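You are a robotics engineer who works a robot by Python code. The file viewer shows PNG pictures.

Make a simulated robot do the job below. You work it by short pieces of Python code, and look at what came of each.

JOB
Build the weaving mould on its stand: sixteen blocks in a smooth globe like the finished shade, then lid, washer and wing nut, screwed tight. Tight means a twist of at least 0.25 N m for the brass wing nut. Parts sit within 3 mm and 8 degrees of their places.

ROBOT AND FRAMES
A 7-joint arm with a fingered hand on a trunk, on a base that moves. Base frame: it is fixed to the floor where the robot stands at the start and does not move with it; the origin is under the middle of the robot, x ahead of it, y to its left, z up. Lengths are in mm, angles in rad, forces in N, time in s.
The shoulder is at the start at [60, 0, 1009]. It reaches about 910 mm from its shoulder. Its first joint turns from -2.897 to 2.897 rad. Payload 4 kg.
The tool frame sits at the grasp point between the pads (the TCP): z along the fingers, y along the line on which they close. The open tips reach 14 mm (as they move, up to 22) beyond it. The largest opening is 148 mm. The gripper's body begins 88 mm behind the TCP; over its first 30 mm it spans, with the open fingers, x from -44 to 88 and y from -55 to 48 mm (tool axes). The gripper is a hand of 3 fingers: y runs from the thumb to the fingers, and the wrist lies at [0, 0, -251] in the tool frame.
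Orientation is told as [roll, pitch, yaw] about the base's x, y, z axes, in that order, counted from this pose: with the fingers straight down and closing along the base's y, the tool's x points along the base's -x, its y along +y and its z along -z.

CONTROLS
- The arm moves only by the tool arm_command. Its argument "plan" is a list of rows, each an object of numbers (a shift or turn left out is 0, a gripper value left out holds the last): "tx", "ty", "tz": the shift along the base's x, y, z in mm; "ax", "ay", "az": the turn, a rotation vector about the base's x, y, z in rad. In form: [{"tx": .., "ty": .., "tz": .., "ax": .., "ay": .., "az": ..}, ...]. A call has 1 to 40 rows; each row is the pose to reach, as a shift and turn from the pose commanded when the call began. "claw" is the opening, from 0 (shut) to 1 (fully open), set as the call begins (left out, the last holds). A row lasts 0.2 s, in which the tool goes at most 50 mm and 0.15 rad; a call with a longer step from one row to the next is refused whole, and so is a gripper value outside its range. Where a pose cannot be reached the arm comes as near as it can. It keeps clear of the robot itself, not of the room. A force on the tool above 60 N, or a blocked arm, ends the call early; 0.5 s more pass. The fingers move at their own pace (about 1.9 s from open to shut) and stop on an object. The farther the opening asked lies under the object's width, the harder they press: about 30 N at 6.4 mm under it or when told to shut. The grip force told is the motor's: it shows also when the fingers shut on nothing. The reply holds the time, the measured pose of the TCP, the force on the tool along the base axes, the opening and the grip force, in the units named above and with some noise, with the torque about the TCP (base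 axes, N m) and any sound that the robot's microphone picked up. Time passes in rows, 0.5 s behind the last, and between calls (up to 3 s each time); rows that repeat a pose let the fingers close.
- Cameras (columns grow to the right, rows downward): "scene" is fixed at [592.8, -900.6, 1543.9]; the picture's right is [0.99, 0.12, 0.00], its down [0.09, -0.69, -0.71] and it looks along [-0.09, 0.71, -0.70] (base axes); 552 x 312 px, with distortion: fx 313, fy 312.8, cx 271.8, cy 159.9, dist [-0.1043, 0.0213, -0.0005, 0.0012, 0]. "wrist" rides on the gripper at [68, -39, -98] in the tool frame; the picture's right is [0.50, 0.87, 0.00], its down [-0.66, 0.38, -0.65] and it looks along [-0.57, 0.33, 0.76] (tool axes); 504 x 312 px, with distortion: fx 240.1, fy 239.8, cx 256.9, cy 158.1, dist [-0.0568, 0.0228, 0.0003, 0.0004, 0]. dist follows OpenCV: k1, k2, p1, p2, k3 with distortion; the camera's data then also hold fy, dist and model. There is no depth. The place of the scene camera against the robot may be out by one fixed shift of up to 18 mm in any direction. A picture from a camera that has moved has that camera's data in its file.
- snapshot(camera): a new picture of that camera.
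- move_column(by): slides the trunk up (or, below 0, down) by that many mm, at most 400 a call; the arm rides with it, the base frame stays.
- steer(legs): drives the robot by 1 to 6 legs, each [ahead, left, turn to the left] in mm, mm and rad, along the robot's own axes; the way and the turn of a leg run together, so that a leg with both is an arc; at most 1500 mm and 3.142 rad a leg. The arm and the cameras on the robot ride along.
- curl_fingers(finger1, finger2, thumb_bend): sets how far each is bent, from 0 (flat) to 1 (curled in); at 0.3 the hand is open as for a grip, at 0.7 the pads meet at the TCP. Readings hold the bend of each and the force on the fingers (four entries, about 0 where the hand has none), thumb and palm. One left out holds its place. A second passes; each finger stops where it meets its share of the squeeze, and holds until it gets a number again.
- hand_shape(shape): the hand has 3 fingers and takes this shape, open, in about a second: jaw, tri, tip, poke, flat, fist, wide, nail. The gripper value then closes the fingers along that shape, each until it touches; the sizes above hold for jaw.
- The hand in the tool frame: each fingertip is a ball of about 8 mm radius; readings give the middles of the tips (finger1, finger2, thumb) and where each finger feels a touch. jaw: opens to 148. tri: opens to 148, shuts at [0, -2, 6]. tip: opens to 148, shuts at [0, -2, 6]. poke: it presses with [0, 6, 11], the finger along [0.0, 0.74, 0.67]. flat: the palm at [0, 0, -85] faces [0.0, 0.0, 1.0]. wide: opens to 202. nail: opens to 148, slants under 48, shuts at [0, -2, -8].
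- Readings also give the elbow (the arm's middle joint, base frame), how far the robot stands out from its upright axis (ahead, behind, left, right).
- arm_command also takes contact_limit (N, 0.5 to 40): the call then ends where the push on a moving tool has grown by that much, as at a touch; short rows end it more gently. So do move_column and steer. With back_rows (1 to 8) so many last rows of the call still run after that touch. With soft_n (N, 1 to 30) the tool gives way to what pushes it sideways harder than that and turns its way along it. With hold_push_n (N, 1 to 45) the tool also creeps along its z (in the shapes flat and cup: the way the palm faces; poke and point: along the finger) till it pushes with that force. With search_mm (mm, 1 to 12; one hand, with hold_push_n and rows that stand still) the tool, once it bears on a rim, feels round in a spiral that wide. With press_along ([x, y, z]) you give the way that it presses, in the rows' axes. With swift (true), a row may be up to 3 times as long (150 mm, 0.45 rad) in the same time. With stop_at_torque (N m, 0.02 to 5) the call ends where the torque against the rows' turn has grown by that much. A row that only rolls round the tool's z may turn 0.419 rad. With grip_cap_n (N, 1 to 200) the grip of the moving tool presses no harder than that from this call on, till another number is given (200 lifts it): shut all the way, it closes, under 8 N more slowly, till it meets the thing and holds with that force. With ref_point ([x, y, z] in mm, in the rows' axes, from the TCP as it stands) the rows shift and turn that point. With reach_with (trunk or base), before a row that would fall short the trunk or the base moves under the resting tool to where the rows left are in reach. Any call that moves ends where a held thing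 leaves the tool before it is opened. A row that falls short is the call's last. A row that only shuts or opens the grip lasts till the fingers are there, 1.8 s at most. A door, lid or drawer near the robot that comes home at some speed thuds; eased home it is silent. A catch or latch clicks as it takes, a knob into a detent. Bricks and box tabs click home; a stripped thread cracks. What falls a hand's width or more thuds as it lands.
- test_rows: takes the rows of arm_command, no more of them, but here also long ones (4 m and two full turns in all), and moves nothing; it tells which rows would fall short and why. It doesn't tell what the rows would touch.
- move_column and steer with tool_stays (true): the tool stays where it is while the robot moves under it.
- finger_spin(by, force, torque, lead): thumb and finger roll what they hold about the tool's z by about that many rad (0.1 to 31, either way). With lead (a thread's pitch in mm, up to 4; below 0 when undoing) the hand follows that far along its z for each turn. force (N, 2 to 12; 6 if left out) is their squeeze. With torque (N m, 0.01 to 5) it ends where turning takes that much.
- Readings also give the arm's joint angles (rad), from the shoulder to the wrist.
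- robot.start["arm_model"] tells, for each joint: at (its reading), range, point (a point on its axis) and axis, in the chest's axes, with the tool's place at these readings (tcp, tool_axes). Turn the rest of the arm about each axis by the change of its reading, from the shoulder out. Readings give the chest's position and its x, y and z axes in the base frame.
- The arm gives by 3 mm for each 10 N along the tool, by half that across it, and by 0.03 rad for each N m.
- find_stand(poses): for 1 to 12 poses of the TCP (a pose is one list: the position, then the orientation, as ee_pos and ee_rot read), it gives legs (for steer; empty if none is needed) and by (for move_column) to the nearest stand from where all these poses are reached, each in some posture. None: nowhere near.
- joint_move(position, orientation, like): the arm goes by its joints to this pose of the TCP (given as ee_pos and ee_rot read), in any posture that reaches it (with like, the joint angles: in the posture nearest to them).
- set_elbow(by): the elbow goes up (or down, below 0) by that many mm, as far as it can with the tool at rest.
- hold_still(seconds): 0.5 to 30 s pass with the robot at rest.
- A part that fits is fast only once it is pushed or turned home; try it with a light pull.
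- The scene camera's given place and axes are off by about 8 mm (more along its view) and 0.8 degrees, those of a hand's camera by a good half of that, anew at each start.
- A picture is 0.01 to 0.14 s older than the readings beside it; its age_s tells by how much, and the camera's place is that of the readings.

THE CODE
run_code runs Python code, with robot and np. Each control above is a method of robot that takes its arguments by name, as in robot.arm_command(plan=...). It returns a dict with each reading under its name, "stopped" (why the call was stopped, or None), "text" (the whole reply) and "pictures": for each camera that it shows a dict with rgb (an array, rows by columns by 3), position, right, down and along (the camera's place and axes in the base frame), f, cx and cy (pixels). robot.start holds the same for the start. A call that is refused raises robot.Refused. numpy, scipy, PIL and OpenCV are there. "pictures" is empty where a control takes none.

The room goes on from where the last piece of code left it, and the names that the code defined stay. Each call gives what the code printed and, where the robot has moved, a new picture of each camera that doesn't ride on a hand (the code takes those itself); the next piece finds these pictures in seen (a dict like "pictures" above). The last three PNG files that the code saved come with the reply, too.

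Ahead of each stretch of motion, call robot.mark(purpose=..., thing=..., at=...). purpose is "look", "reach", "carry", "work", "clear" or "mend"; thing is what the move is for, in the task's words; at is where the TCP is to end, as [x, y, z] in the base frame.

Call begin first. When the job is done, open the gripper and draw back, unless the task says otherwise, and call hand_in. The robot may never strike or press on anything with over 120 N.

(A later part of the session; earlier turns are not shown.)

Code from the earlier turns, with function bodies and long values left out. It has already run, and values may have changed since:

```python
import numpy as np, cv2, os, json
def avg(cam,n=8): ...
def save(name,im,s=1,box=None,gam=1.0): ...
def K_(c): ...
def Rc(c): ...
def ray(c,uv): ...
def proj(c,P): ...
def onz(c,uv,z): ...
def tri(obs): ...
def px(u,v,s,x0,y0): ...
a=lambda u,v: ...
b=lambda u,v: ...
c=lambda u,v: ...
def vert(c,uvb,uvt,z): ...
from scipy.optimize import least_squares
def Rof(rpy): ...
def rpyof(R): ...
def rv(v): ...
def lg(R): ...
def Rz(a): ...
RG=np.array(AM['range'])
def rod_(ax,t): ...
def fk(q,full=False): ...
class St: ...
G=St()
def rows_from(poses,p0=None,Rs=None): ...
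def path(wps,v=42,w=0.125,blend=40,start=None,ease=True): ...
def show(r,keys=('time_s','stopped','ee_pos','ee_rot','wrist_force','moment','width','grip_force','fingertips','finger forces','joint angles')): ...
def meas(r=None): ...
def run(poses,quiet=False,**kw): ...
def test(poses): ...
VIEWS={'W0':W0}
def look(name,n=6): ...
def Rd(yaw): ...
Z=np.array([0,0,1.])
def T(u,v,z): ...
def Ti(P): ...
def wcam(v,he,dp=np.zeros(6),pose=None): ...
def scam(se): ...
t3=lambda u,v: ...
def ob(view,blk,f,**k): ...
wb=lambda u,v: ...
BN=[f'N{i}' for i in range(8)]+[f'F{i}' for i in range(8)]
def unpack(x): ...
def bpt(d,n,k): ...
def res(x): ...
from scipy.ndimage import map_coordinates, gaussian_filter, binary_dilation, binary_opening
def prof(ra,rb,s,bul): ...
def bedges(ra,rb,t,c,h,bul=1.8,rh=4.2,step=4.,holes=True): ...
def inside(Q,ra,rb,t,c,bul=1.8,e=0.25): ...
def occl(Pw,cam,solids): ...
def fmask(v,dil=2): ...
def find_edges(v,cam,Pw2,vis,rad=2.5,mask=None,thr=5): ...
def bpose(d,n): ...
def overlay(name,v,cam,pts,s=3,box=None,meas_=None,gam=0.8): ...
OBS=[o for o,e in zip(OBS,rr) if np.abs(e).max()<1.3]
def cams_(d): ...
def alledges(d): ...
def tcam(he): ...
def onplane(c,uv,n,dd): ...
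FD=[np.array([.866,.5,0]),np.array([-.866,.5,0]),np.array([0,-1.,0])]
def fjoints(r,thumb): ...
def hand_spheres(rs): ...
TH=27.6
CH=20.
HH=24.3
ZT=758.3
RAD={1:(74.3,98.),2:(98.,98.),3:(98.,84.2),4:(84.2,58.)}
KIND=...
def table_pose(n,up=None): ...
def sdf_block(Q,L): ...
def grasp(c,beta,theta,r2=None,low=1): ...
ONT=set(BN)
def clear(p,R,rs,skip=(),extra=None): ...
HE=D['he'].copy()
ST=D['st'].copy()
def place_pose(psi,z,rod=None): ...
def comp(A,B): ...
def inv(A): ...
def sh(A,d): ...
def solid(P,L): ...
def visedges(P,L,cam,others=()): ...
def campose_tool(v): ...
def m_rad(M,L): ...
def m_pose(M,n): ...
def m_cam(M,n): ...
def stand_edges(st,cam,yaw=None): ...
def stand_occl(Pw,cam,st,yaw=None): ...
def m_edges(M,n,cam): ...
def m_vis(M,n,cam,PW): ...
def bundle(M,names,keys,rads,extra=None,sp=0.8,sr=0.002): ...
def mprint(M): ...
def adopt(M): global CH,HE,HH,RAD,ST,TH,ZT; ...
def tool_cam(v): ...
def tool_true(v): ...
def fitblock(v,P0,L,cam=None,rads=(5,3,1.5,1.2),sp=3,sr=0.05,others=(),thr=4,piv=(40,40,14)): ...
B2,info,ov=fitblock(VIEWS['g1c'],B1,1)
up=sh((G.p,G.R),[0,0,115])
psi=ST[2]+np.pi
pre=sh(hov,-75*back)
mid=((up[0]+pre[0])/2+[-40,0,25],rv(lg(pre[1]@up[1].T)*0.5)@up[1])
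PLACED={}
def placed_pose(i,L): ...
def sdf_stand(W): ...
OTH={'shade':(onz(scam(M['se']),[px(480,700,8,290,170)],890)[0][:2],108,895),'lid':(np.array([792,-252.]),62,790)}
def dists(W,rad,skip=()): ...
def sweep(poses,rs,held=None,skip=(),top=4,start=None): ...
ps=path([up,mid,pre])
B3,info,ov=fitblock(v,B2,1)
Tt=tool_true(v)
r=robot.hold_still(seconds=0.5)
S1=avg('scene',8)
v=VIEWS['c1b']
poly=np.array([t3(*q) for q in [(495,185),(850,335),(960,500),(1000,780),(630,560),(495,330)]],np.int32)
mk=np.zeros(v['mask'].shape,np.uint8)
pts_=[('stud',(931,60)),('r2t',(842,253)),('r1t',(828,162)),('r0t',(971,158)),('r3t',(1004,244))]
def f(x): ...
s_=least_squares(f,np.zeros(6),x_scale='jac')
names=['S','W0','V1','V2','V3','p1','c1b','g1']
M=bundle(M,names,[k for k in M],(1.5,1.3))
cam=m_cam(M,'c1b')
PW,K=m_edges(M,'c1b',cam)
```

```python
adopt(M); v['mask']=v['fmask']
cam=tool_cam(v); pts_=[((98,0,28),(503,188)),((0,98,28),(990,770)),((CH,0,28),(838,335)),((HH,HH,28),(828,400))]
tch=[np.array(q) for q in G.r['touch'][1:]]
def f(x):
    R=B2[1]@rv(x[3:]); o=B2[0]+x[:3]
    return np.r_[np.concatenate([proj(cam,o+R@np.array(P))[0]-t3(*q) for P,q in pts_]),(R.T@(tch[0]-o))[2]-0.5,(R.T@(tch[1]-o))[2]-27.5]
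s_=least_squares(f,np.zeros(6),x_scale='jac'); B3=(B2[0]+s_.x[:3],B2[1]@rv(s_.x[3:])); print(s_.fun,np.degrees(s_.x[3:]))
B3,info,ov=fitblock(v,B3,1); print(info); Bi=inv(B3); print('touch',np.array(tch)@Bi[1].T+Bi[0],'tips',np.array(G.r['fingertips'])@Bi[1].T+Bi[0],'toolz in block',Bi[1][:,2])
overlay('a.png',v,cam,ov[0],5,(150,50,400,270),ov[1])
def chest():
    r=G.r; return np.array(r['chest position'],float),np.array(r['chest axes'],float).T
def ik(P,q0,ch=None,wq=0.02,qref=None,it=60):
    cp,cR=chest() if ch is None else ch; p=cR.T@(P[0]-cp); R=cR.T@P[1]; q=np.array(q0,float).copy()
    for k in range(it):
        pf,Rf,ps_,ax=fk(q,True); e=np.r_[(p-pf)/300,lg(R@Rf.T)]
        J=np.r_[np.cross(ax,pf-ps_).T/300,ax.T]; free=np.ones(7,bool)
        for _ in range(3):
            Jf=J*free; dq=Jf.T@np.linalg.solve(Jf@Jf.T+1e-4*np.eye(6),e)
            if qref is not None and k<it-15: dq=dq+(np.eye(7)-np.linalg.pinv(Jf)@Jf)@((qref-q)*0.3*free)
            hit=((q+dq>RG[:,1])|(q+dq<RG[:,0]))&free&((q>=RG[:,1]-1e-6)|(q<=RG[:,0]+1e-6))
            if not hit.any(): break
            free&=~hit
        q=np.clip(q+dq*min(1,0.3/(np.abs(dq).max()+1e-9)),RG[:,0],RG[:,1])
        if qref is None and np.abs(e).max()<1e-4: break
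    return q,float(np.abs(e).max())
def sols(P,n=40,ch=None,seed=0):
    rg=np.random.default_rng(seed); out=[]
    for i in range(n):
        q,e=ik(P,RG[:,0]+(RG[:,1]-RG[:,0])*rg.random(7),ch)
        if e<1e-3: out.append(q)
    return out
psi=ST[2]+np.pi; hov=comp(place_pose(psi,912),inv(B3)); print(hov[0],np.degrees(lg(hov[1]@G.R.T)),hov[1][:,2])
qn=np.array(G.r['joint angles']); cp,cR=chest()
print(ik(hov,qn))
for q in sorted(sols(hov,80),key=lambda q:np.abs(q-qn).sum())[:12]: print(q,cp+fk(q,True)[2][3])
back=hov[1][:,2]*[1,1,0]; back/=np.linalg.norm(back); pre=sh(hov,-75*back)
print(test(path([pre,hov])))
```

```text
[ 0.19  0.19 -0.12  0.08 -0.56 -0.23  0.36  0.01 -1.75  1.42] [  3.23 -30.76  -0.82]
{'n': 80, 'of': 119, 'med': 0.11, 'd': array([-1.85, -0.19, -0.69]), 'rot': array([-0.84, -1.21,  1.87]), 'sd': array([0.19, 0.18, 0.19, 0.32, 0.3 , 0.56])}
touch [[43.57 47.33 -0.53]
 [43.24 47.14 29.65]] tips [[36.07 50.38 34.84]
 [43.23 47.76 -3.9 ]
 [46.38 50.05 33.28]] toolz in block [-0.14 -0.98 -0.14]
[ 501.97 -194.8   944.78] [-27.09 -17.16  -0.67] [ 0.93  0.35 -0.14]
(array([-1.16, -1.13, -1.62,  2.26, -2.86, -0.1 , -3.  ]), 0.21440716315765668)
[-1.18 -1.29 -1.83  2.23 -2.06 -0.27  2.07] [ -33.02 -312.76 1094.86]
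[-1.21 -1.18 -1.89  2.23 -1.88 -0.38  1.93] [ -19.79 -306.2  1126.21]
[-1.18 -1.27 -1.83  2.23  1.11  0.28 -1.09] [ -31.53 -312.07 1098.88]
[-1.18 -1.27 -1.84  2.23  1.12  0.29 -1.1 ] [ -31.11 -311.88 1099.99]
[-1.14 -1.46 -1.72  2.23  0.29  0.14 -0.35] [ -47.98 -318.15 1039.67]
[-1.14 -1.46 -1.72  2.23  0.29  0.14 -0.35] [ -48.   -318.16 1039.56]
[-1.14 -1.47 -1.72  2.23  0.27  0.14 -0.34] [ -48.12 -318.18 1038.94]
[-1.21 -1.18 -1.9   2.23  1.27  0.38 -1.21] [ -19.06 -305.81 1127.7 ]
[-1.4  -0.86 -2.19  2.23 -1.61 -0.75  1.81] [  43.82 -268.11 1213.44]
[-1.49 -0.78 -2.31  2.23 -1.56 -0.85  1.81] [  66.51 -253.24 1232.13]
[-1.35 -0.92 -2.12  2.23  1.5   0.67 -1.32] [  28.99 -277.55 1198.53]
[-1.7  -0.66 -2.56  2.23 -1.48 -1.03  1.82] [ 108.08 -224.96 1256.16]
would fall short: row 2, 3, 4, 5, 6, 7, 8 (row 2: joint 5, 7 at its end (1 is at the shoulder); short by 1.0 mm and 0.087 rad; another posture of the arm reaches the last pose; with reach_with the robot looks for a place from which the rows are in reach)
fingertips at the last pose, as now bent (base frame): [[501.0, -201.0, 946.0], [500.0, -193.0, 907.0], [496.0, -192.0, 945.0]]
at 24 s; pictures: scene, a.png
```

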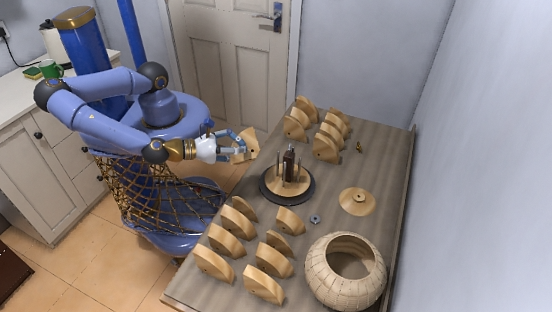

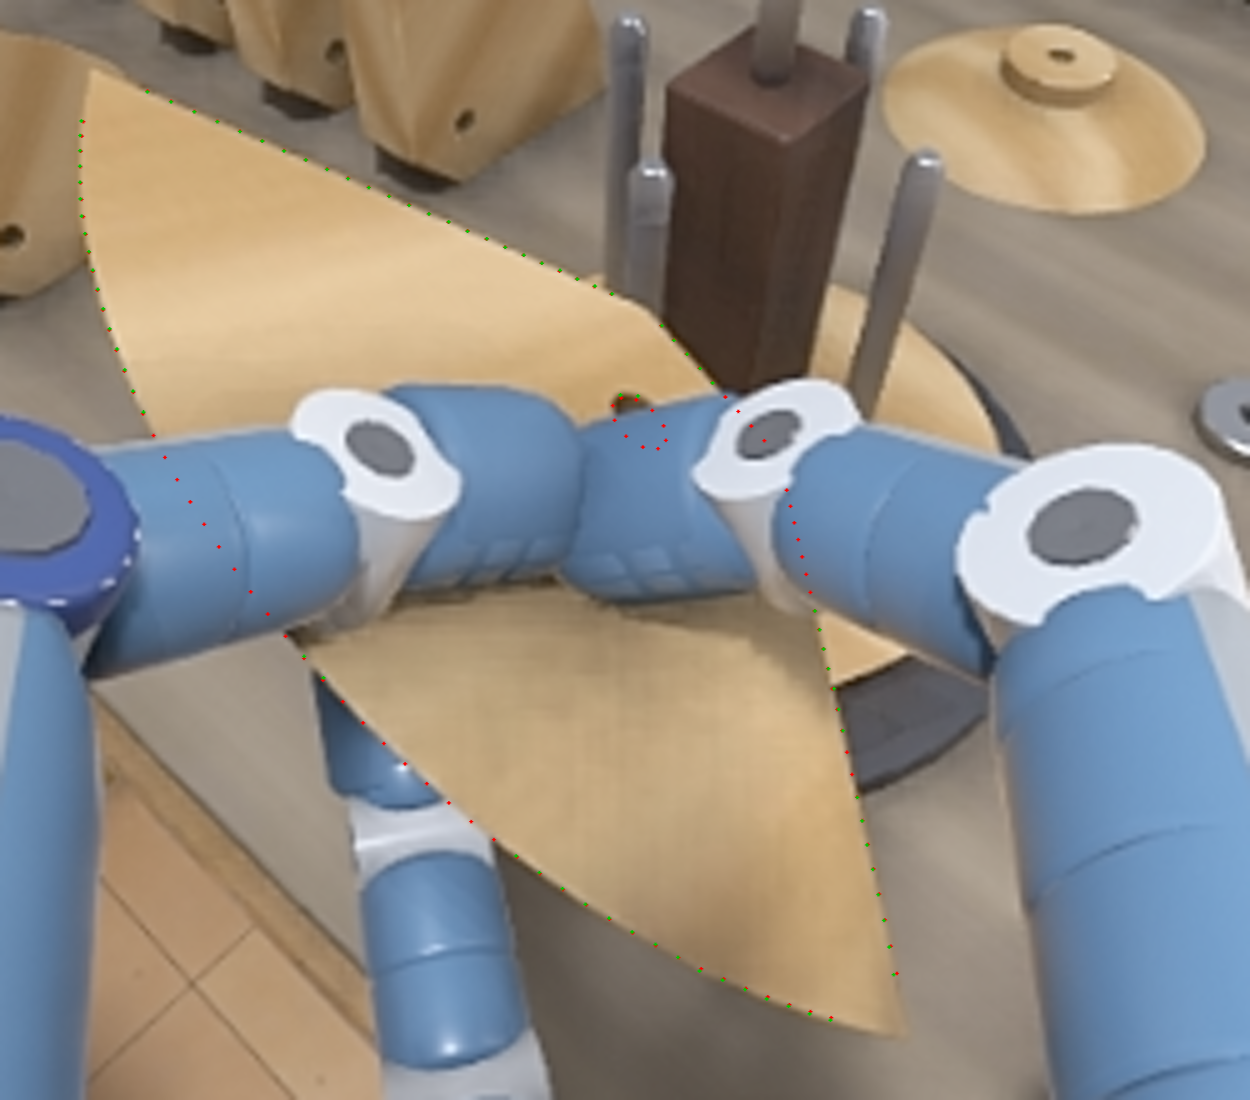

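```python
az=G.R[:,2]; d=lg(hov[1]@G.R.T); ang=2*np.pi+d@az; print(np.degrees(ang))
n=17; sp=np.ones(n); sp[[0,-1]]=0.4; sp[[1,-2]]=0.8; s=np.cumsum(sp)/sp.sum()*ang; print(np.diff(s).max())
poses=[(G.p.copy(),rv(az*x)@G.R) for x in s]
plan=[dict(ax=float(az[0]*x),ay=float(az[1]*x),az=float(az[2]*x)) for x in s]
print(sweep(poses,[8,36,8],(B3,1))); t=robot.test_rows(plan=plan); print(t['text'])
if 'every row' in t['text']:
    robot.mark(purpose='mend',thing='bottom-layer block',at=G.p.tolist())
    r=robot.arm_command(plan=plan); G.r=r; show(r); print(r.get('touch'))
    G.p,G.R=poses[-1] if r['stopped'] is None else meas(r)
    v=look('c1d'); B4,info,ov=fitblock(v,B3,1); print(info); Tt=tool_true(v)
    cam=wcam(v,HE,pose=Tt); PW,K=stand_edges(ST,cam); overlay('a.png',v,cam,np.r_[PW[~stand_occl(PW[:,0],cam,ST),0],ov[0]@Tt[1].T+Tt[0]],3)
```

```text
328.97977284045436
0.37284287068369837
[(39.1, 'N3', 'cam', 6), (41.9, 'N2', 'cam', 6), (49.7, 'post', 'held', 9), (51.7, 'rod', 'held', 14)]
every row is in reach
fingertips at the last pose, as now bent (base frame): [[430.0, -236.0, 935.0], [425.0, -229.0, 896.0], [424.0, -228.0, 934.0]]
time_s=27.4; stopped=None; ee_pos=[430.0, -231.1, 931.8]; ee_rot=[0.035, 1.347, -2.627]; wrist_force=[-0.3, 0.0, -0.7]; moment=[0.01, 0.02, -0.01]; width=28.2; grip_force=30.1; fingertips=[[2.0, 6.8, -3.0], [-36.4, -2.9, 4.1], [0.3, -4.8, -4.1]]; finger forces=[0.1, 32.1, 0.0, 0.1, 32.8, 0.0]; joint angles=[-1.244, -0.819, -2.246, 2.159, -2.073, -0.873, 2.162]
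[None, [-33.1, -3.2, 2.9], [-2.3, -1.6, 0.5]]
{'n': 82, 'of': 119, 'med': 0.12, 'd': array([-0.42,  0.04, -0.43]), 'rot': array([0.12, 0.24, 0.47]), 'sd': array([0.2 , 0.16, 0.18, 0.32, 0.29, 0.53])}
at 27 s; pictures: scene, a.png
```

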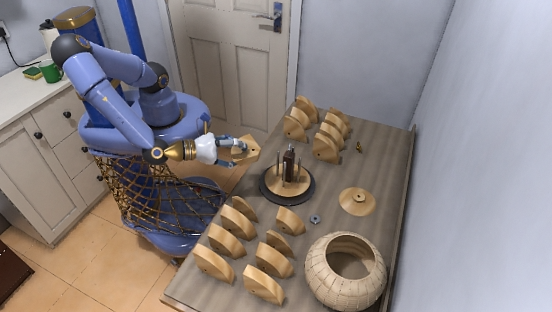

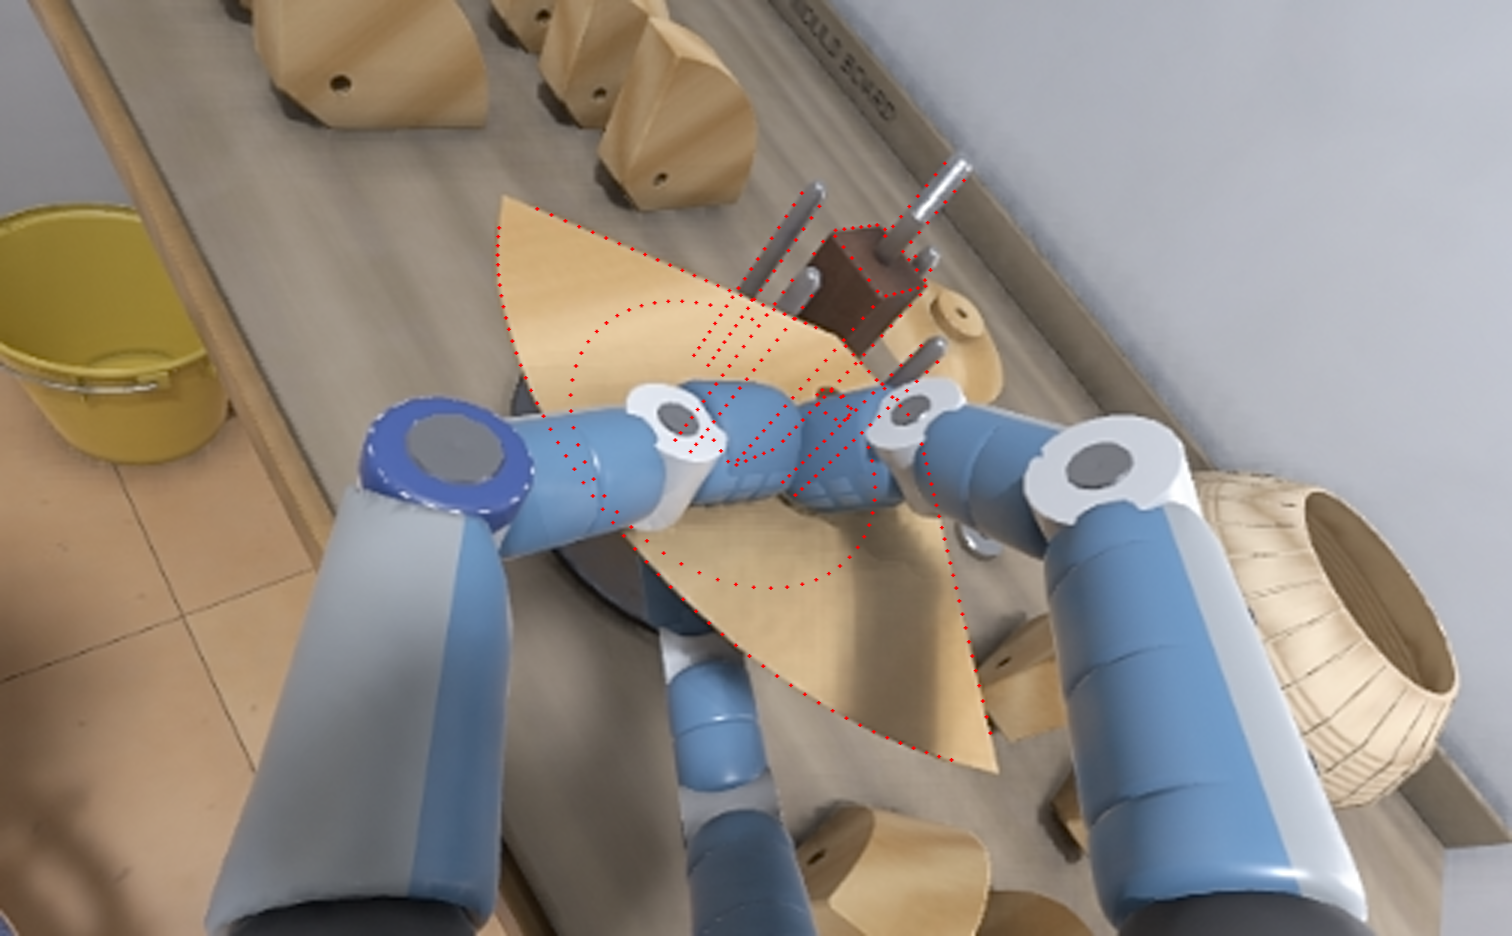

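```python
def geomask(v,infl=4):
    cam=tool_cam(v); H,W=v['rgb'].shape[:2]; mk=np.zeros((H,W),np.uint8); tips=np.array(v['r']['fingertips'],float)
    for i in range(3):
        er=FD[i]; el=np.cross([0,0,1.],er); r_=tips[i]@er; J=[j.copy() for j in fjoints(float(np.clip(r_,8,82)),i==2)]; J[3]=np.array([r_,tips[i][2]]); lat=tips[i]@el
        for k in range(3):
            for s in np.linspace(0,1,9):
                q=J[k]+(J[k+1]-J[k])*s; P=er*q[0]+el*lat*(q[1]+88)/94+[0,0,q[1]]; d=P-cam['position']; dist=np.linalg.norm(d); d/=dist
                rad=[11,10,9][k]+infl; e1=np.cross(d,[0.3,0.5,0.1]); e1/=np.linalg.norm(e1); e2=np.cross(d,e1); a_=np.arange(16)*np.pi/8
                Q=P+rad*(np.outer(np.cos(a_),e1)+np.outer(np.sin(a_),e2)); qq=(Q-cam['position'])@Rc(cam).T
                if qq[:,2].min()>3: cv2.fillConvexPoly(mk,np.round(np.c_[cam['f']*qq[:,0]/qq[:,2]+cam['cx'],cam['fy']*qq[:,1]/qq[:,2]+cam['cy']]).clip(-2000,2000).astype(np.int32),1)
    return mk>0
def setmask(v):
    im=gaussian_filter(v['rgb'],(0.6,0.6,0)); m=(im[...,0]-im[...,2])<0.12*im.sum(2)/3
    v['mask']=binary_dilation(binary_opening(m&geomask(v,5),iterations=1),iterations=2)|geomask(v,-2)
def scene_edges(cam,st,step=4,use_table=True):
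    E_={L:bedges(*RAD[L],TH,CH,HH,bul=0.5 if L!=2 else 1.,step=step) for L in RAD}; P=[];K=[];S=[]
    e,k=stand_edges(st,cam); P.append(e); K.append(k)
    for (i,L) in PLACED:
        o,R=place_pose(st[2]+i*np.pi/2,st[8]+(L-1)*TH,st[:2]+st[3]*np.array([np.cos(st[2]+i*np.pi/2),np.sin(st[2]+i*np.pi/2)])); P.append(E_[L][0]@R.T+o); K.append(np.array(['placed']*len(E_[L][1]))); S.append(solid((o,R),L))
    for n in sorted(ONT):
        o,R=table_pose(n); L=KIND[n][0]; S.append(solid((o,R),L))
        if use_table: P.append(E_[L][0]@R.T+o); K.append(np.array(['table']*len(E_[L][1])))
    return np.concatenate(P),np.concatenate(K),S
def locate(v,held=None,rads=(3,2,1.3),syaw=0.003,sp=1.0,sr=0.003,wt=0.5,wp=0.3,yaw0=None):
    T0=tool_true(v); x=np.zeros(7); st0=ST.copy()
    if yaw0 is not None: st0[2]=yaw0
    def st_(x): s=st0.copy(); s[2]+=x[6]; return s
    for rad in rads:
        cam=wcam(v,HE,x[:6],T0); PW,K,S=scene_edges(cam,st_(x)); Tt=(T0[0]+x[:3],rv(x[3:6])@T0[1])
        if held is not None:
            hp=comp(Tt,held[0]); S.append((hp[0]-hp[1]@[1.5,1.5,1],hp[1],RAD[held[1]][0]+4,RAD[held[1]][1]+4,TH+2,CH+1))
        vis=~occl(PW[:,0],cam,S)&~stand_occl(PW[:,0],cam,st_(x)); e=find_edges(v,cam,PW,vis,rad,v['mask'])
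        k=K[e[0]]; w_=np.where(k=='table',wt,np.where(k=='placed',wp,1.))*np.sqrt(e[3]); P0=PW[e[0],0]; rot=(k!='table')&(k!='plate')&(k!='stud'); y0=x[6]; c0=np.r_[ST[:2],0]
        def rs_(x):
            P=P0.copy(); P[rot]=(P0[rot]-c0)@Rz(x[6]-y0).T+c0
            return ((proj(wcam(v,HE,x[:6],T0),P)-e[1])*e[2]).sum(1)
        def f(x):
            r=rs_(x)/(0.2*rad); return np.r_[np.sign(r)*np.sqrt(np.log1p(r*r))*0.6*w_,x[:3]/sp,x[3:6]/sr,x[6]/syaw]
        s_=least_squares(f,x,x_scale=[1,1,1,.005,.005,.005,.02]); x=s_.x
    sd=np.sqrt(np.diag(np.linalg.inv(s_.jac.T@s_.jac))); st=(k!='table')&(k!='placed')
    info=dict(n=len(k),nst=int(st.sum()),med=round(float(np.median(np.abs(rs_(x)))),2),d=x[:3].round(2),mrad=(x[3:6]*1000).round(1),yaw=round(float(np.degrees(x[6])),2),sd=np.r_[sd[:3],np.degrees(sd[6])].round(2))
    return (T0[0]+x[:3],rv(x[3:6])@T0[1]),st_(x)[2],info,PW[vis,0]
def tocmd(Pdes,Tt): return Pdes[0]+(G.p-Tt[0]),rv(lg(G.R@Tt[1].T))@Pdes[1]
def both(v,B,L,name='a.png',s=3,box=None,**kw):
    setmask(v); Bn,info,ov=fitblock(v,B,L); print('block',info)
    Tt,yw,info,pw=locate(v,(Bn,L),**kw); print('locate',info,'cmd-true',G.p-Tt[0],1000*lg(G.R@Tt[1].T))
    overlay(name,v,wcam(v,HE,pose=Tt),np.r_[pw,ov[0]@Tt[1].T+Tt[0]],s,box); return Bn,Tt,yw
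B4,Tt,yw=both(v,B4,1,syaw=0.05)
hov=tocmd(comp(place_pose(psi,ST[4]+7),inv(B4)),Tt); m1=sh(hov,-45*back+3*Z)
ps=path([m1,hov],v=25,blend=20); print(sweep(ps,[8,36,8],(B4,1)),test(ps))
robot.mark(purpose='carry',thing='bottom-layer block',at=comp(place_pose(psi,808),inv(B4))[0].tolist())
r=run(ps)
v=look('h1'); B5,Tt,yw=both(v,B4,1,'b.png',syaw=0.01)
err=comp(inv(place_pose(psi,ST[4]+7)),comp(Tt,B5)); print('hole err',err[0]+err[1]@[HH,HH,0]-[HH,HH,0],np.degrees(lg(err[1])))
```

```text
block {'n': 79, 'of': 119, 'med': 0.11, 'd': array([-0.04,  0.01, -0.03]), 'rot': array([-0.07, -0.06,  0.11]), 'sd': array([0.2 , 0.16, 0.18, 0.33, 0.29, 0.54])}
locate {'n': 458, 'nst': 77, 'med': 0.22, 'd': array([0.02, 0.12, 0.73]), 'mrad': array([-0.7,  0.7, -0.5]), 'yaw': 0.21, 'sd': array([0.29, 0.15, 0.25, 0.27])} cmd-true [0.05 0.68 1.58] [ 0.79 -1.64  1.98]
[(7.8, 'post', 'held', 4), (10.0, 'rod', 'held', 3), (11.9, 'stud', 'held', 4), (75.9, 'N3', 'palm', 0)] every row is in reach
fingertips at the last pose, as now bent (base frame): [[501.0, -200.0, 942.0], [500.0, -192.0, 902.0], [496.0, -190.0, 940.0]]
time_s=28.7; stopped=None; ee_pos=[502.4, -194.7, 937.8]; ee_rot=[0.16, 1.429, -2.62]; wrist_force=[0.2, -0.8, -1.0]; moment=[0.05, 0.04, 0.0]; width=28.2; grip_force=30.2; fingertips=[[2.0, 6.8, -3.0], [-36.4, -2.9, 4.1], [0.3, -4.8, -4.1]]; finger forces=[0.1, 31.9, 0.0, 0.1, 32.3, 0.1]; joint angles=[-1.319, -0.977, -2.08, 2.243, -1.66, -0.611, 1.801]
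block {'n': 80, 'of': 119, 'med': 0.12, 'd': array([ 0.01, -0.06,  0.08]), 'rot': array([ 0.03, -0.05,  0.13]), 'sd': array([0.2 , 0.16, 0.18, 0.33, 0.29, 0.54])}
locate {'n': 396, 'nst': 26, 'med': 0.27, 'd': array([-0.9 , -0.79, -0.02]), 'mrad': array([-0.7,  0.8, -0.8]), 'yaw': -0.2, 'sd': array([0.27, 0.34, 0.3 , 0.35])} cmd-true [0.29 1.22 1.38] [-2.65 -3.31 -3.22]
hole err [-0.05  0.29  0.2 ] [ 0.02 -0.27  0.43]
at 29 s; pictures: scene, a.png, b.png
```

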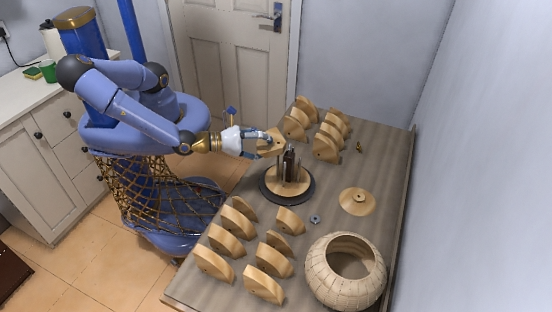

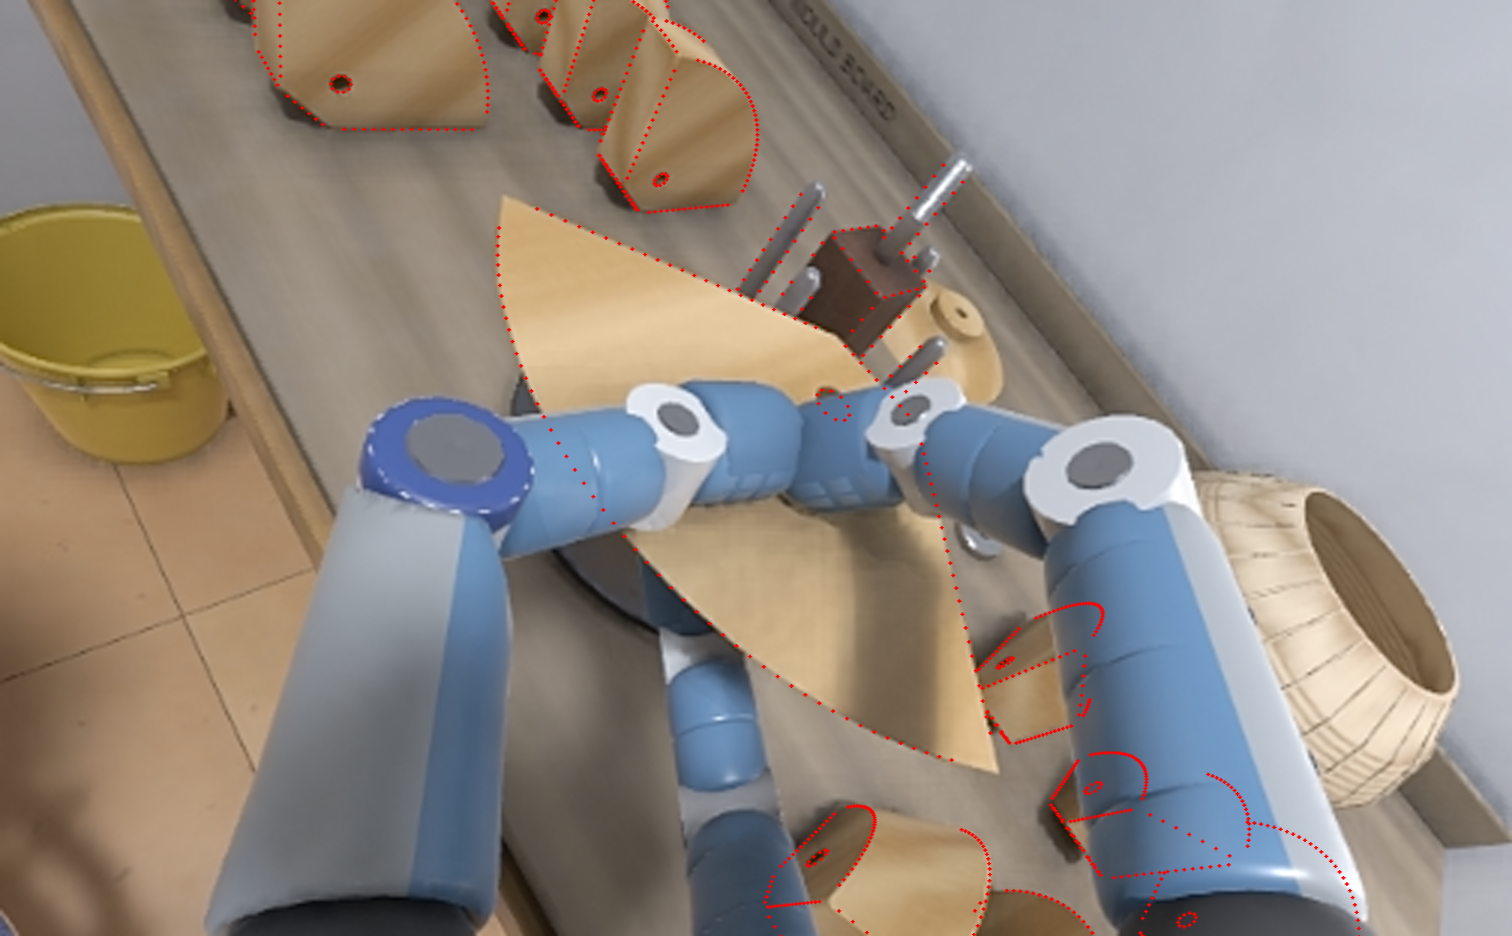

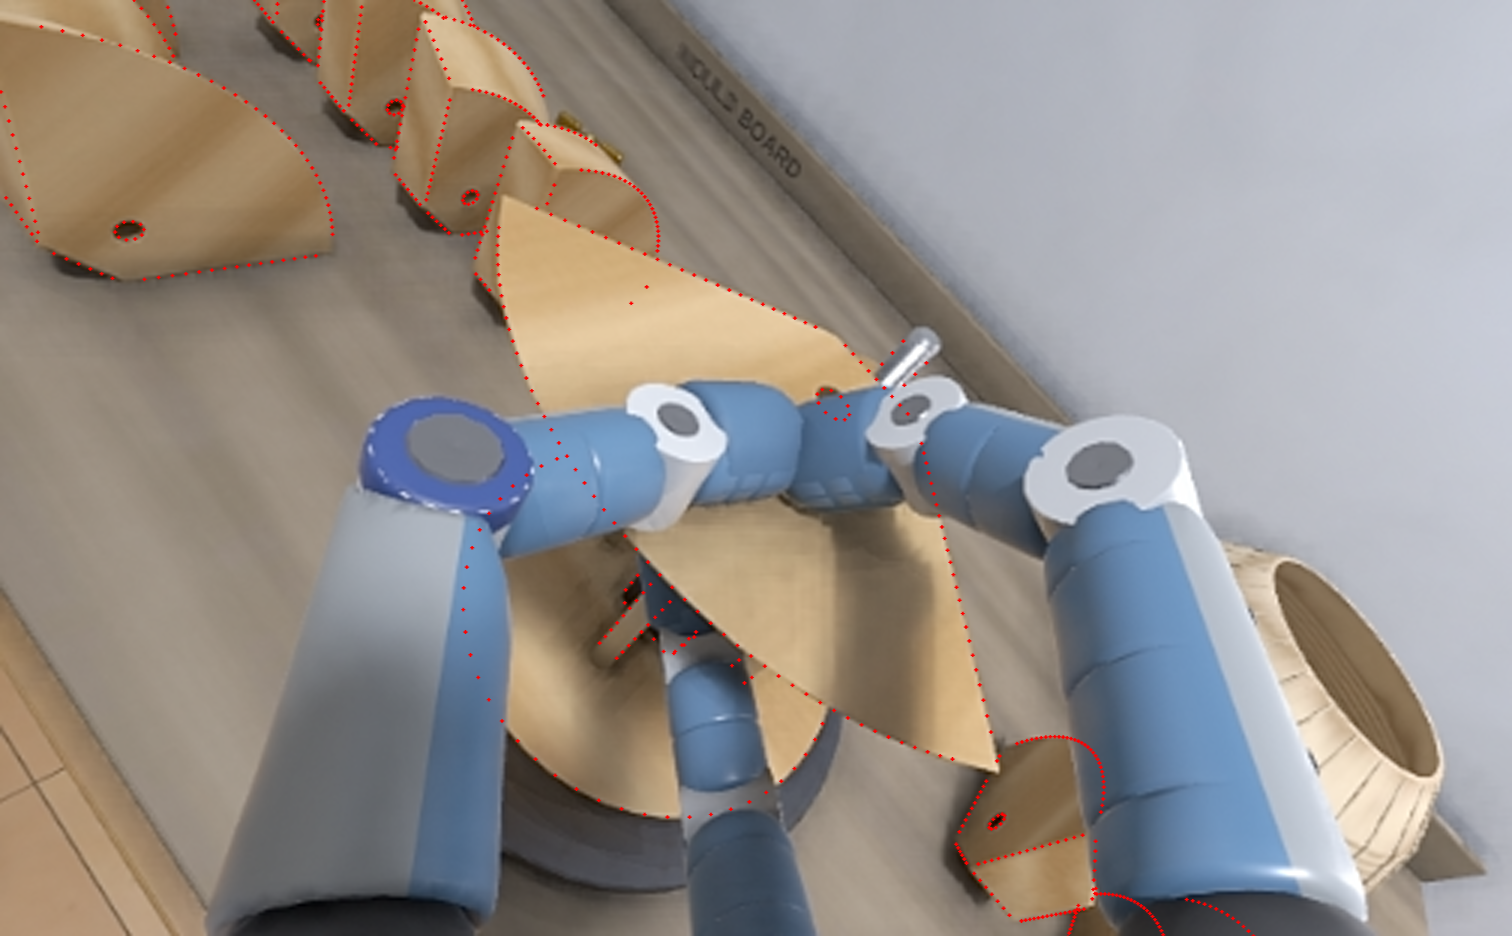

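```python
def herr(Tt,B,psi):
    P=comp(Tt,B); Pd=place_pose(psi,0); e=comp(inv(Pd),P); h=e[0]+e[1]@[HH,HH,0]-[HH,HH,0]; return h,np.degrees(lg(e[1]))
dn=tocmd(comp(place_pose(psi,ST[8]+26),inv(B5)),Tt)
ps=path([dn],v=6,ease=False); print(len(ps),test(ps))
r=run(ps,contact_limit=5); print(r.get('touch'),G.p-dn[0])
v=look('d1'); B6,Tt,yw=both(v,B5,1,'a.png',syaw=0.03); print(herr(Tt,B6,psi))
S1=avg('scene',8); save('b.png',S1['rgb'],8,(180,125,330,215),0.8)
```

```text
16 every row is in reach
fingertips at the last pose, as now bent (base frame): [[501.0, -199.0, 851.0], [500.0, -192.0, 811.0], [496.0, -190.0, 849.0]]
time_s=32.8; stopped=None; ee_pos=[501.2, -193.4, 848.6]; ee_rot=[0.222, 1.427, -2.568]; wrist_force=[-0.3, -0.1, -0.7]; moment=[-0.01, -0.04, -0.01]; width=28.1; grip_force=30.4; fingertips=[[2.0, 6.8, -3.0], [-36.4, -2.9, 4.1], [0.3, -4.8, -4.1]]; finger forces=[0.0, 32.0, 0.0, 0.1, 31.9, 0.0]; joint angles=[-1.389, -1.229, -2.227, 2.187, -1.651, -0.585, 1.539]
[None, [-33.5, -2.9, 2.6], [-2.7, -1.4, -0.2]] [0. 0. 0.]
block {'n': 74, 'of': 119, 'med': 0.12, 'd': array([-0.03, -0.02,  0.04]), 'rot': array([ 0.11,  0.25, -0.79]), 'sd': array([0.2 , 0.17, 0.19, 0.32, 0.29, 0.52])}
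locate {'n': 290, 'nst': 112, 'med': 0.28, 'd': array([ 0.03, -0.04, -0.34]), 'mrad': array([ 0.5,  0.4, -0.4]), 'yaw': 0.03, 'sd': array([0.18, 0.08, 0.15, 0.17])} cmd-true [ 0.42 -0.06  0.5 ] [ 1.2  -2.44  1.04]
(array([  0.65,  -0.18, 814.98]), array([ 0.18,  0.47, -1.03]))
at 33 s; pictures: scene, a.png, b.png
```

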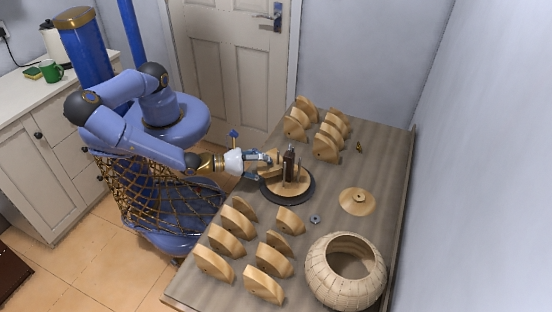

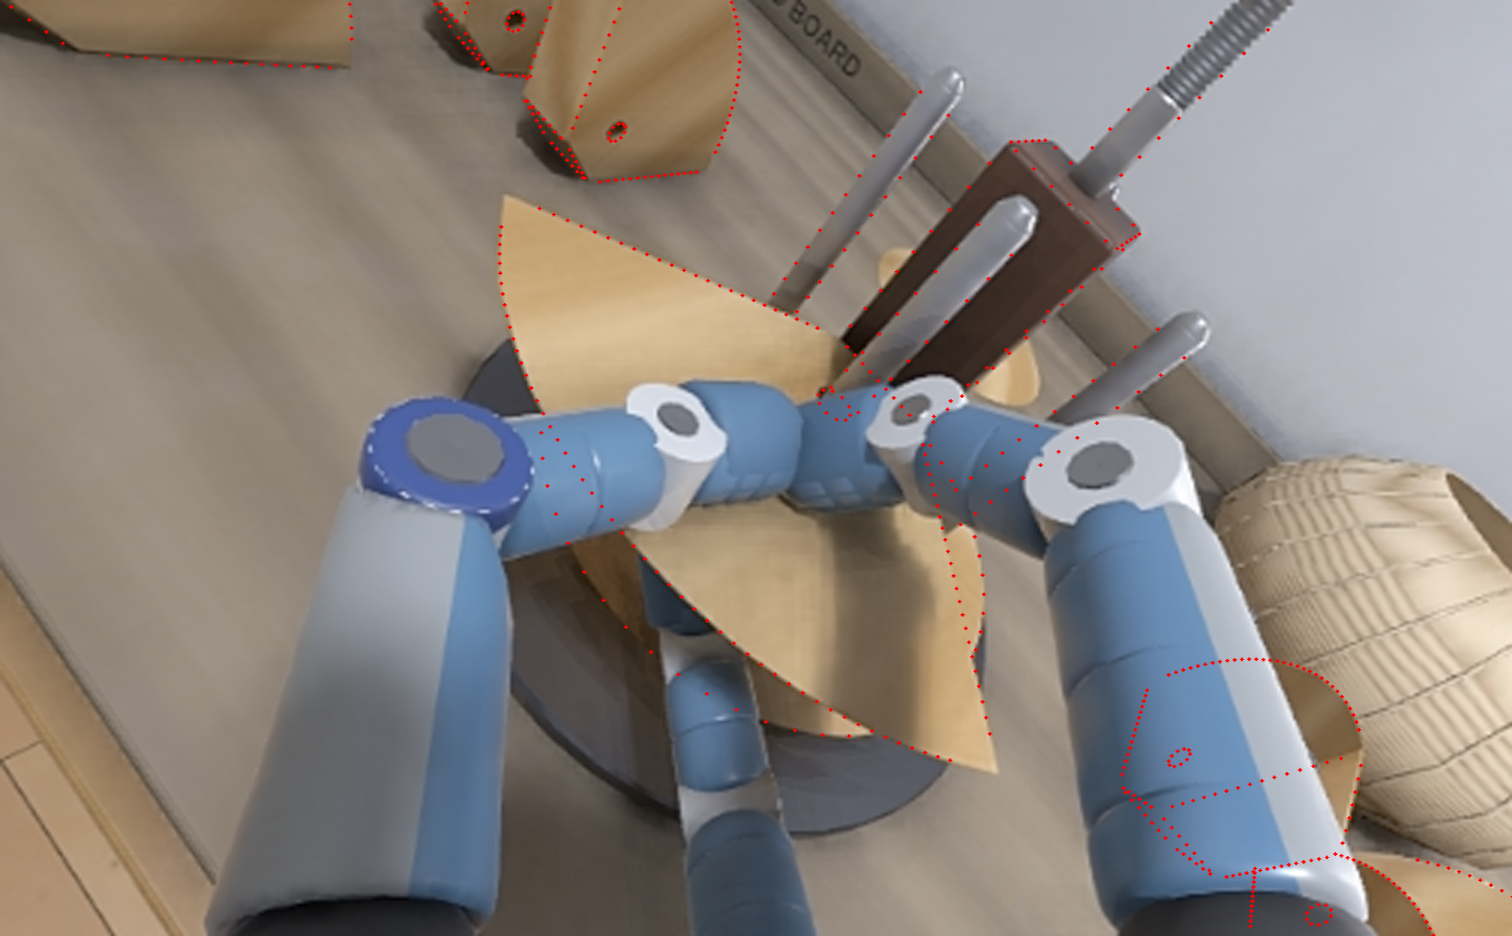

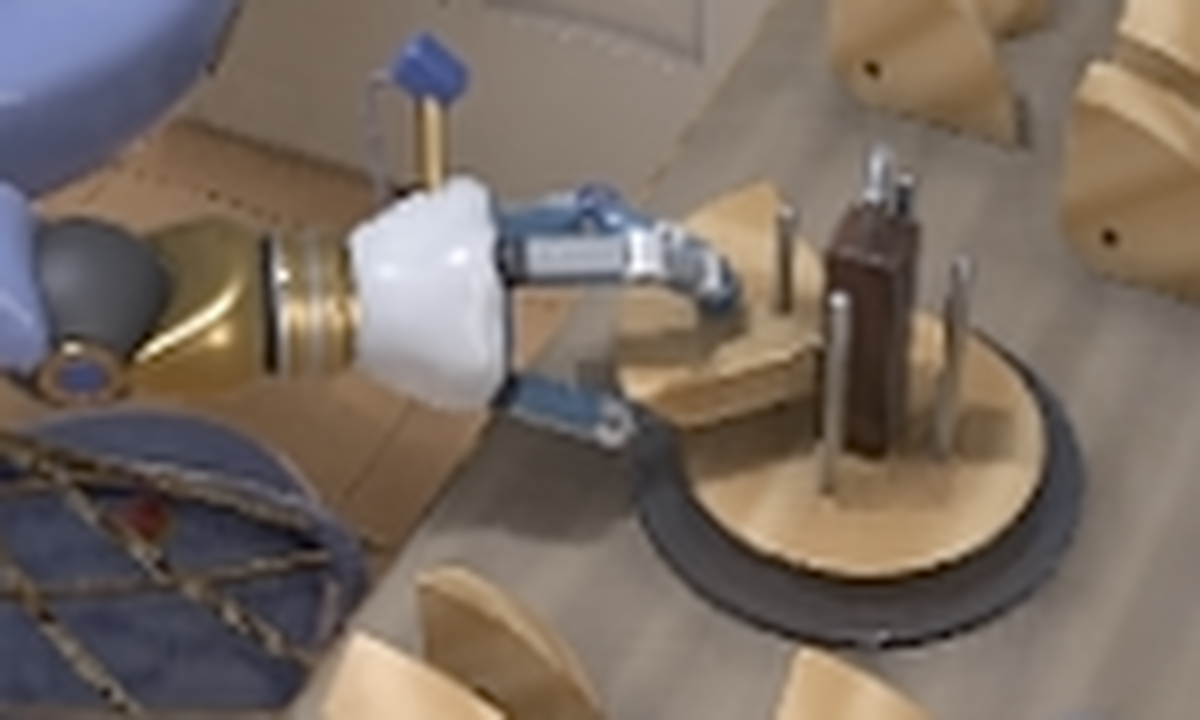

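```python
def about(P,c,a): c=np.r_[c[:2],0]; return c+Rz(a)@(P[0]-c),Rz(a)@P[1]
cc=ST[:2]+(G.p-Tt[0])[:2]
ps=[about((G.p,G.R),cc,-a_) for a_ in np.linspace(0,0.14,7)[1:]]
robot.mark(purpose='work',thing='stand',at=ps[-1][0].tolist())
r=run(ps,contact_limit=3); print(r['text'])
v=look('t1'); setmask(v); B7,info,ov=fitblock(v,B6,1); print(info)
for y0 in (0,-0.06,-0.12):
    Tt,yw,info,pw=locate(v,(B7,1),syaw=0.03,yaw0=ST[2]+y0); print(y0,np.degrees(yw),info)
Tt,yw,info,pw=locate(v,(B7,1),syaw=0.003)
overlay('a.png',v,wcam(v,HE,pose=Tt),np.r_[pw,ov[0]@Tt[1].T+Tt[0]],3)
```

```text
time_s=34.0; stopped=stopped in row 4: the force on the tool changed by as much as was asked; the commanded pose now lies on the row's line, as far along as the tool got; ee_pos=[502.9, -191.8, 848.1]; ee_rot=[0.215, 1.425, -2.636]; wrist_force=[-0.5, -0.9, -1.1]; moment=[-0.01, 0.01, -0.02]; width=28.0; grip_force=29.8; fingertips=[[2.0, 6.8, -3.0], [-36.4, -2.9, 4.1], [0.3, -4.8, -4.1]]; finger forces=[0.1, 32.3, 0.0, 0.1, 31.6, 0.1]; joint angles=[-1.372, -1.251, -2.208, 2.239, -1.473, -0.56, 1.36]
time_s: 34.0
ee_pos: [502.9, -191.8, 848.1]
ee_rot: [0.215, 1.425, -2.636]
wrist_force: [-0.5, -0.9, -1.1]
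moment: [-0.01, 0.01, -0.02]
width: 28.0
grip_force: 29.8
shape: jaw
bend: [0.74, 0.58, 0.87]
finger forces: [0.1, 32.3, 0.0, 0.1, 31.6, 0.1]
fingertips: [[2.0, 6.8, -3.0], [-36.4, -2.9, 4.1], [0.3, -4.8, -4.1]]
touch: [-, [-33.4, -2.3, 3.6], [-3.1, -2.2, -0.7]]
joint angles: [-1.372, -1.251, -2.208, 2.239, -1.473, -0.56, 1.36]
elbow: [22.9, -327.0, 1093.0]
joints allow a turn about the tool's z of: [1.745, -4.363]
trunk travel left (down, up): [-444.0, 146.0]
robot x, y, heading: [-2.4, -0.1, -0.001]
stands out: [514.0, 285.0, 316.0, 393.0]
chest position: [-0.6, 1.3, 1008.8]
chest axes: [[1.0, 0.0001, 0.0], [-0.0001, 1.0, 0.0002], [0.0, -0.0002, 1.0]]
stopped in row 4: the force on the tool changed by as much as was asked; the commanded pose now lies on the row's line, as far along as the tool got
{'n': 76, 'of': 119, 'med': 0.1, 'd': array([-0.01,  0.04,  0.03]), 'rot': array([ 0.07, -0.04, -0.49]), 'sd': array([0.2 , 0.17, 0.19, 0.3 , 0.28, 0.5 ])}
0 -16.063564923711226 {'n': 279, 'nst': 105, 'med': 0.26, 'd': array([ 0.16,  0.3 , -0.75]), 'mrad': array([ 0.3,  3. , -0.4]), 'yaw': -0.05, 'sd': array([0.18, 0.08, 0.17, 0.16])}
-0.06 -16.10728306370595 {'n': 278, 'nst': 105, 'med': 0.26, 'd': array([ 0.17,  0.31, -0.75]), 'mrad': array([ 0.2,  3. , -0.5]), 'yaw': 3.34, 'sd': array([0.18, 0.08, 0.17, 0.15])}
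-0.12 -16.252857247334983 {'n': 287, 'nst': 113, 'med': 0.27, 'd': array([ 0.21,  0.34, -0.76]), 'mrad': array([ 0.2,  3.1, -0.8]), 'yaw': 6.64, 'sd': array([0.19, 0.08, 0.17, 0.15])}
at 34 s; pictures: scene, a.png
```

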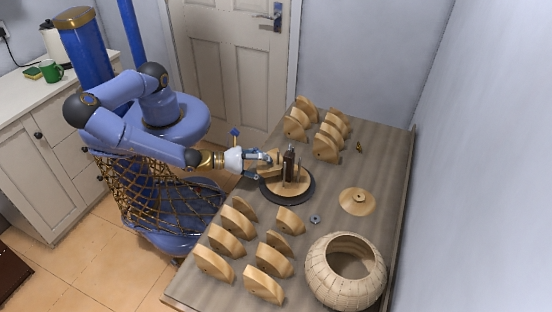

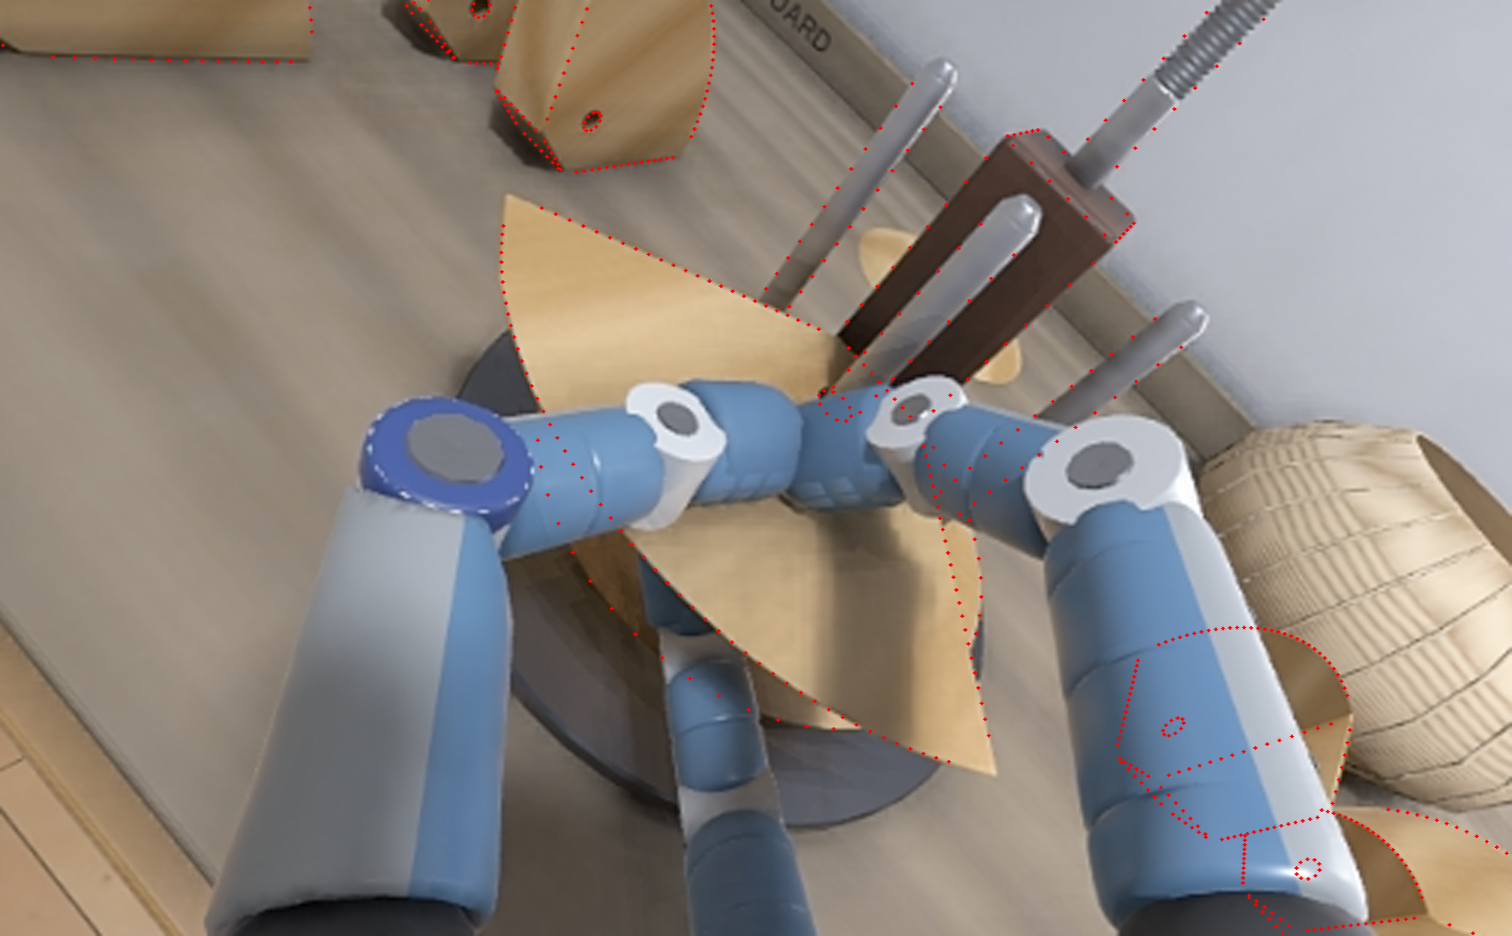

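```python
print(herr(Tt,B7,psi))
dn=tocmd(comp(place_pose(psi,ST[8]+26),inv(B7)),Tt)
robot.mark(purpose='carry',thing='bottom-layer block',at=dn[0].tolist())
r=run(path([dn],v=10,w=0.05))
back=G.R[:,2]*[1,1,0]; back/=np.linalg.norm(back)
P0=(G.p.copy(),G.R.copy())
ps=[P0]*4+[sh(P0,-back*d_) for d_ in (3,8,14,20,27,35,44,54,64,72,76)]
print(sweep(ps,[50,50,50]))
robot.mark(purpose='clear',thing='bottom-layer block',at=ps[-1][0].tolist())
r=run(ps,claw=0.56); print(r['text'])
PLACED[(2,1)]='N4'
v=look('r1'); setmask(v); Tt,yw,info,pw=locate(v); print(info); cam=wcam(v,HE,pose=Tt)
Pb,info,ov=fitblock(v,placed_pose(2,1),1,cam=cam); print(info)
overlay('a.png',v,cam,pw,3); S1=avg('scene',8); save('b.png',S1['rgb'],8,(180,125,330,215),0.8)
```

```text
(array([  0.75,  -0.13, 814.55]), array([ 0.5 ,  0.3 , -4.98]))
time_s=35.0; stopped=None; ee_pos=[501.7, -195.4, 846.8]; ee_rot=[0.169, 1.435, -2.604]; wrist_force=[0.2, 0.4, -0.7]; moment=[0.01, 0.03, 0.02]; width=28.5; grip_force=29.8; fingertips=[[2.0, 6.8, -3.0], [-36.4, -2.9, 4.1], [0.3, -4.8, -4.1]]; finger forces=[0.0, 32.2, 0.0, 0.0, 32.8, 0.0]; joint angles=[-1.4, -1.229, -2.243, 2.162, -1.707, -0.606, 1.599]
[(2.9, 'plate', 'f1', 3), (5.6, 'rod', 'f0', 0), (18.1, 'post', 'f0', 3), (19.3, 'foot', 'f1', 0)]
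time_s=39.4; stopped=None; ee_pos=[430.2, -220.9, 847.7]; ee_rot=[0.173, 1.435, -2.599]; wrist_force=[-0.7, -0.2, 0.1]; moment=[0.03, 0.01, 0.0]; width=83.2; grip_force=0.0; fingertips=[[42.2, 23.4, 6.0], [-42.6, 24.5, 6.6], [0.4, -50.2, 6.8]]; finger forces=[0.0, 0.0, 0.0, 0.0, 0.0, 0.1]; joint angles=[-1.257, -1.131, -2.346, 2.204, -1.918, -0.752, 1.74]
time_s: 39.4
ee_pos: [430.2, -220.9, 847.7]
ee_rot: [0.173, 1.435, -2.599]
wrist_force: [-0.7, -0.2, 0.1]
moment: [0.03, 0.01, 0.0]
width: 83.2
grip_force: 0.0
shape: jaw
bend: [0.48, 0.48, 0.48]
finger forces: [0.0, 0.0, 0.0, 0.0, 0.0, 0.1]
fingertips: [[42.2, 23.4, 6.0], [-42.6, 24.5, 6.6], [0.4, -50.2, 6.8]]
joint angles: [-1.257, -1.131, -2.346, 2.204, -1.918, -0.752, 1.74]
elbow: [-13.8, -306.5, 1128.0]
joints allow a turn about the tool's z of: [1.222, -5.236]
trunk travel left (down, up): [-444.0, 146.0]
robot x, y, heading: [-2.4, -0.1, -0.001]
stands out: [463.0, 285.0, 316.0, 385.0]
chest position: [-0.7, 1.4, 1008.8]
chest axes: [[1.0, 0.0, 0.0001], [0.0, 1.0, 0.0001], [-0.0001, -0.0001, 1.0]]
{'n': 517, 'nst': 189, 'med': 0.2, 'd': array([ 0.39, -1.04, -0.96]), 'mrad': array([-1.7,  0.7, -2.7]), 'yaw': 0.04, 'sd': array([0.15, 0.14, 0.21, 0.11])}
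{'n': 137, 'of': 150, 'med': 0.15, 'd': array([-0.57, -1.99, -1.4 ]), 'rot': array([-0.3 , -0.08,  1.31]), 'sd': array([0.22, 0.38, 0.27, 0.21, 0.22, 0.48])}
at 39 s; pictures: scene, a.png, b.png
```

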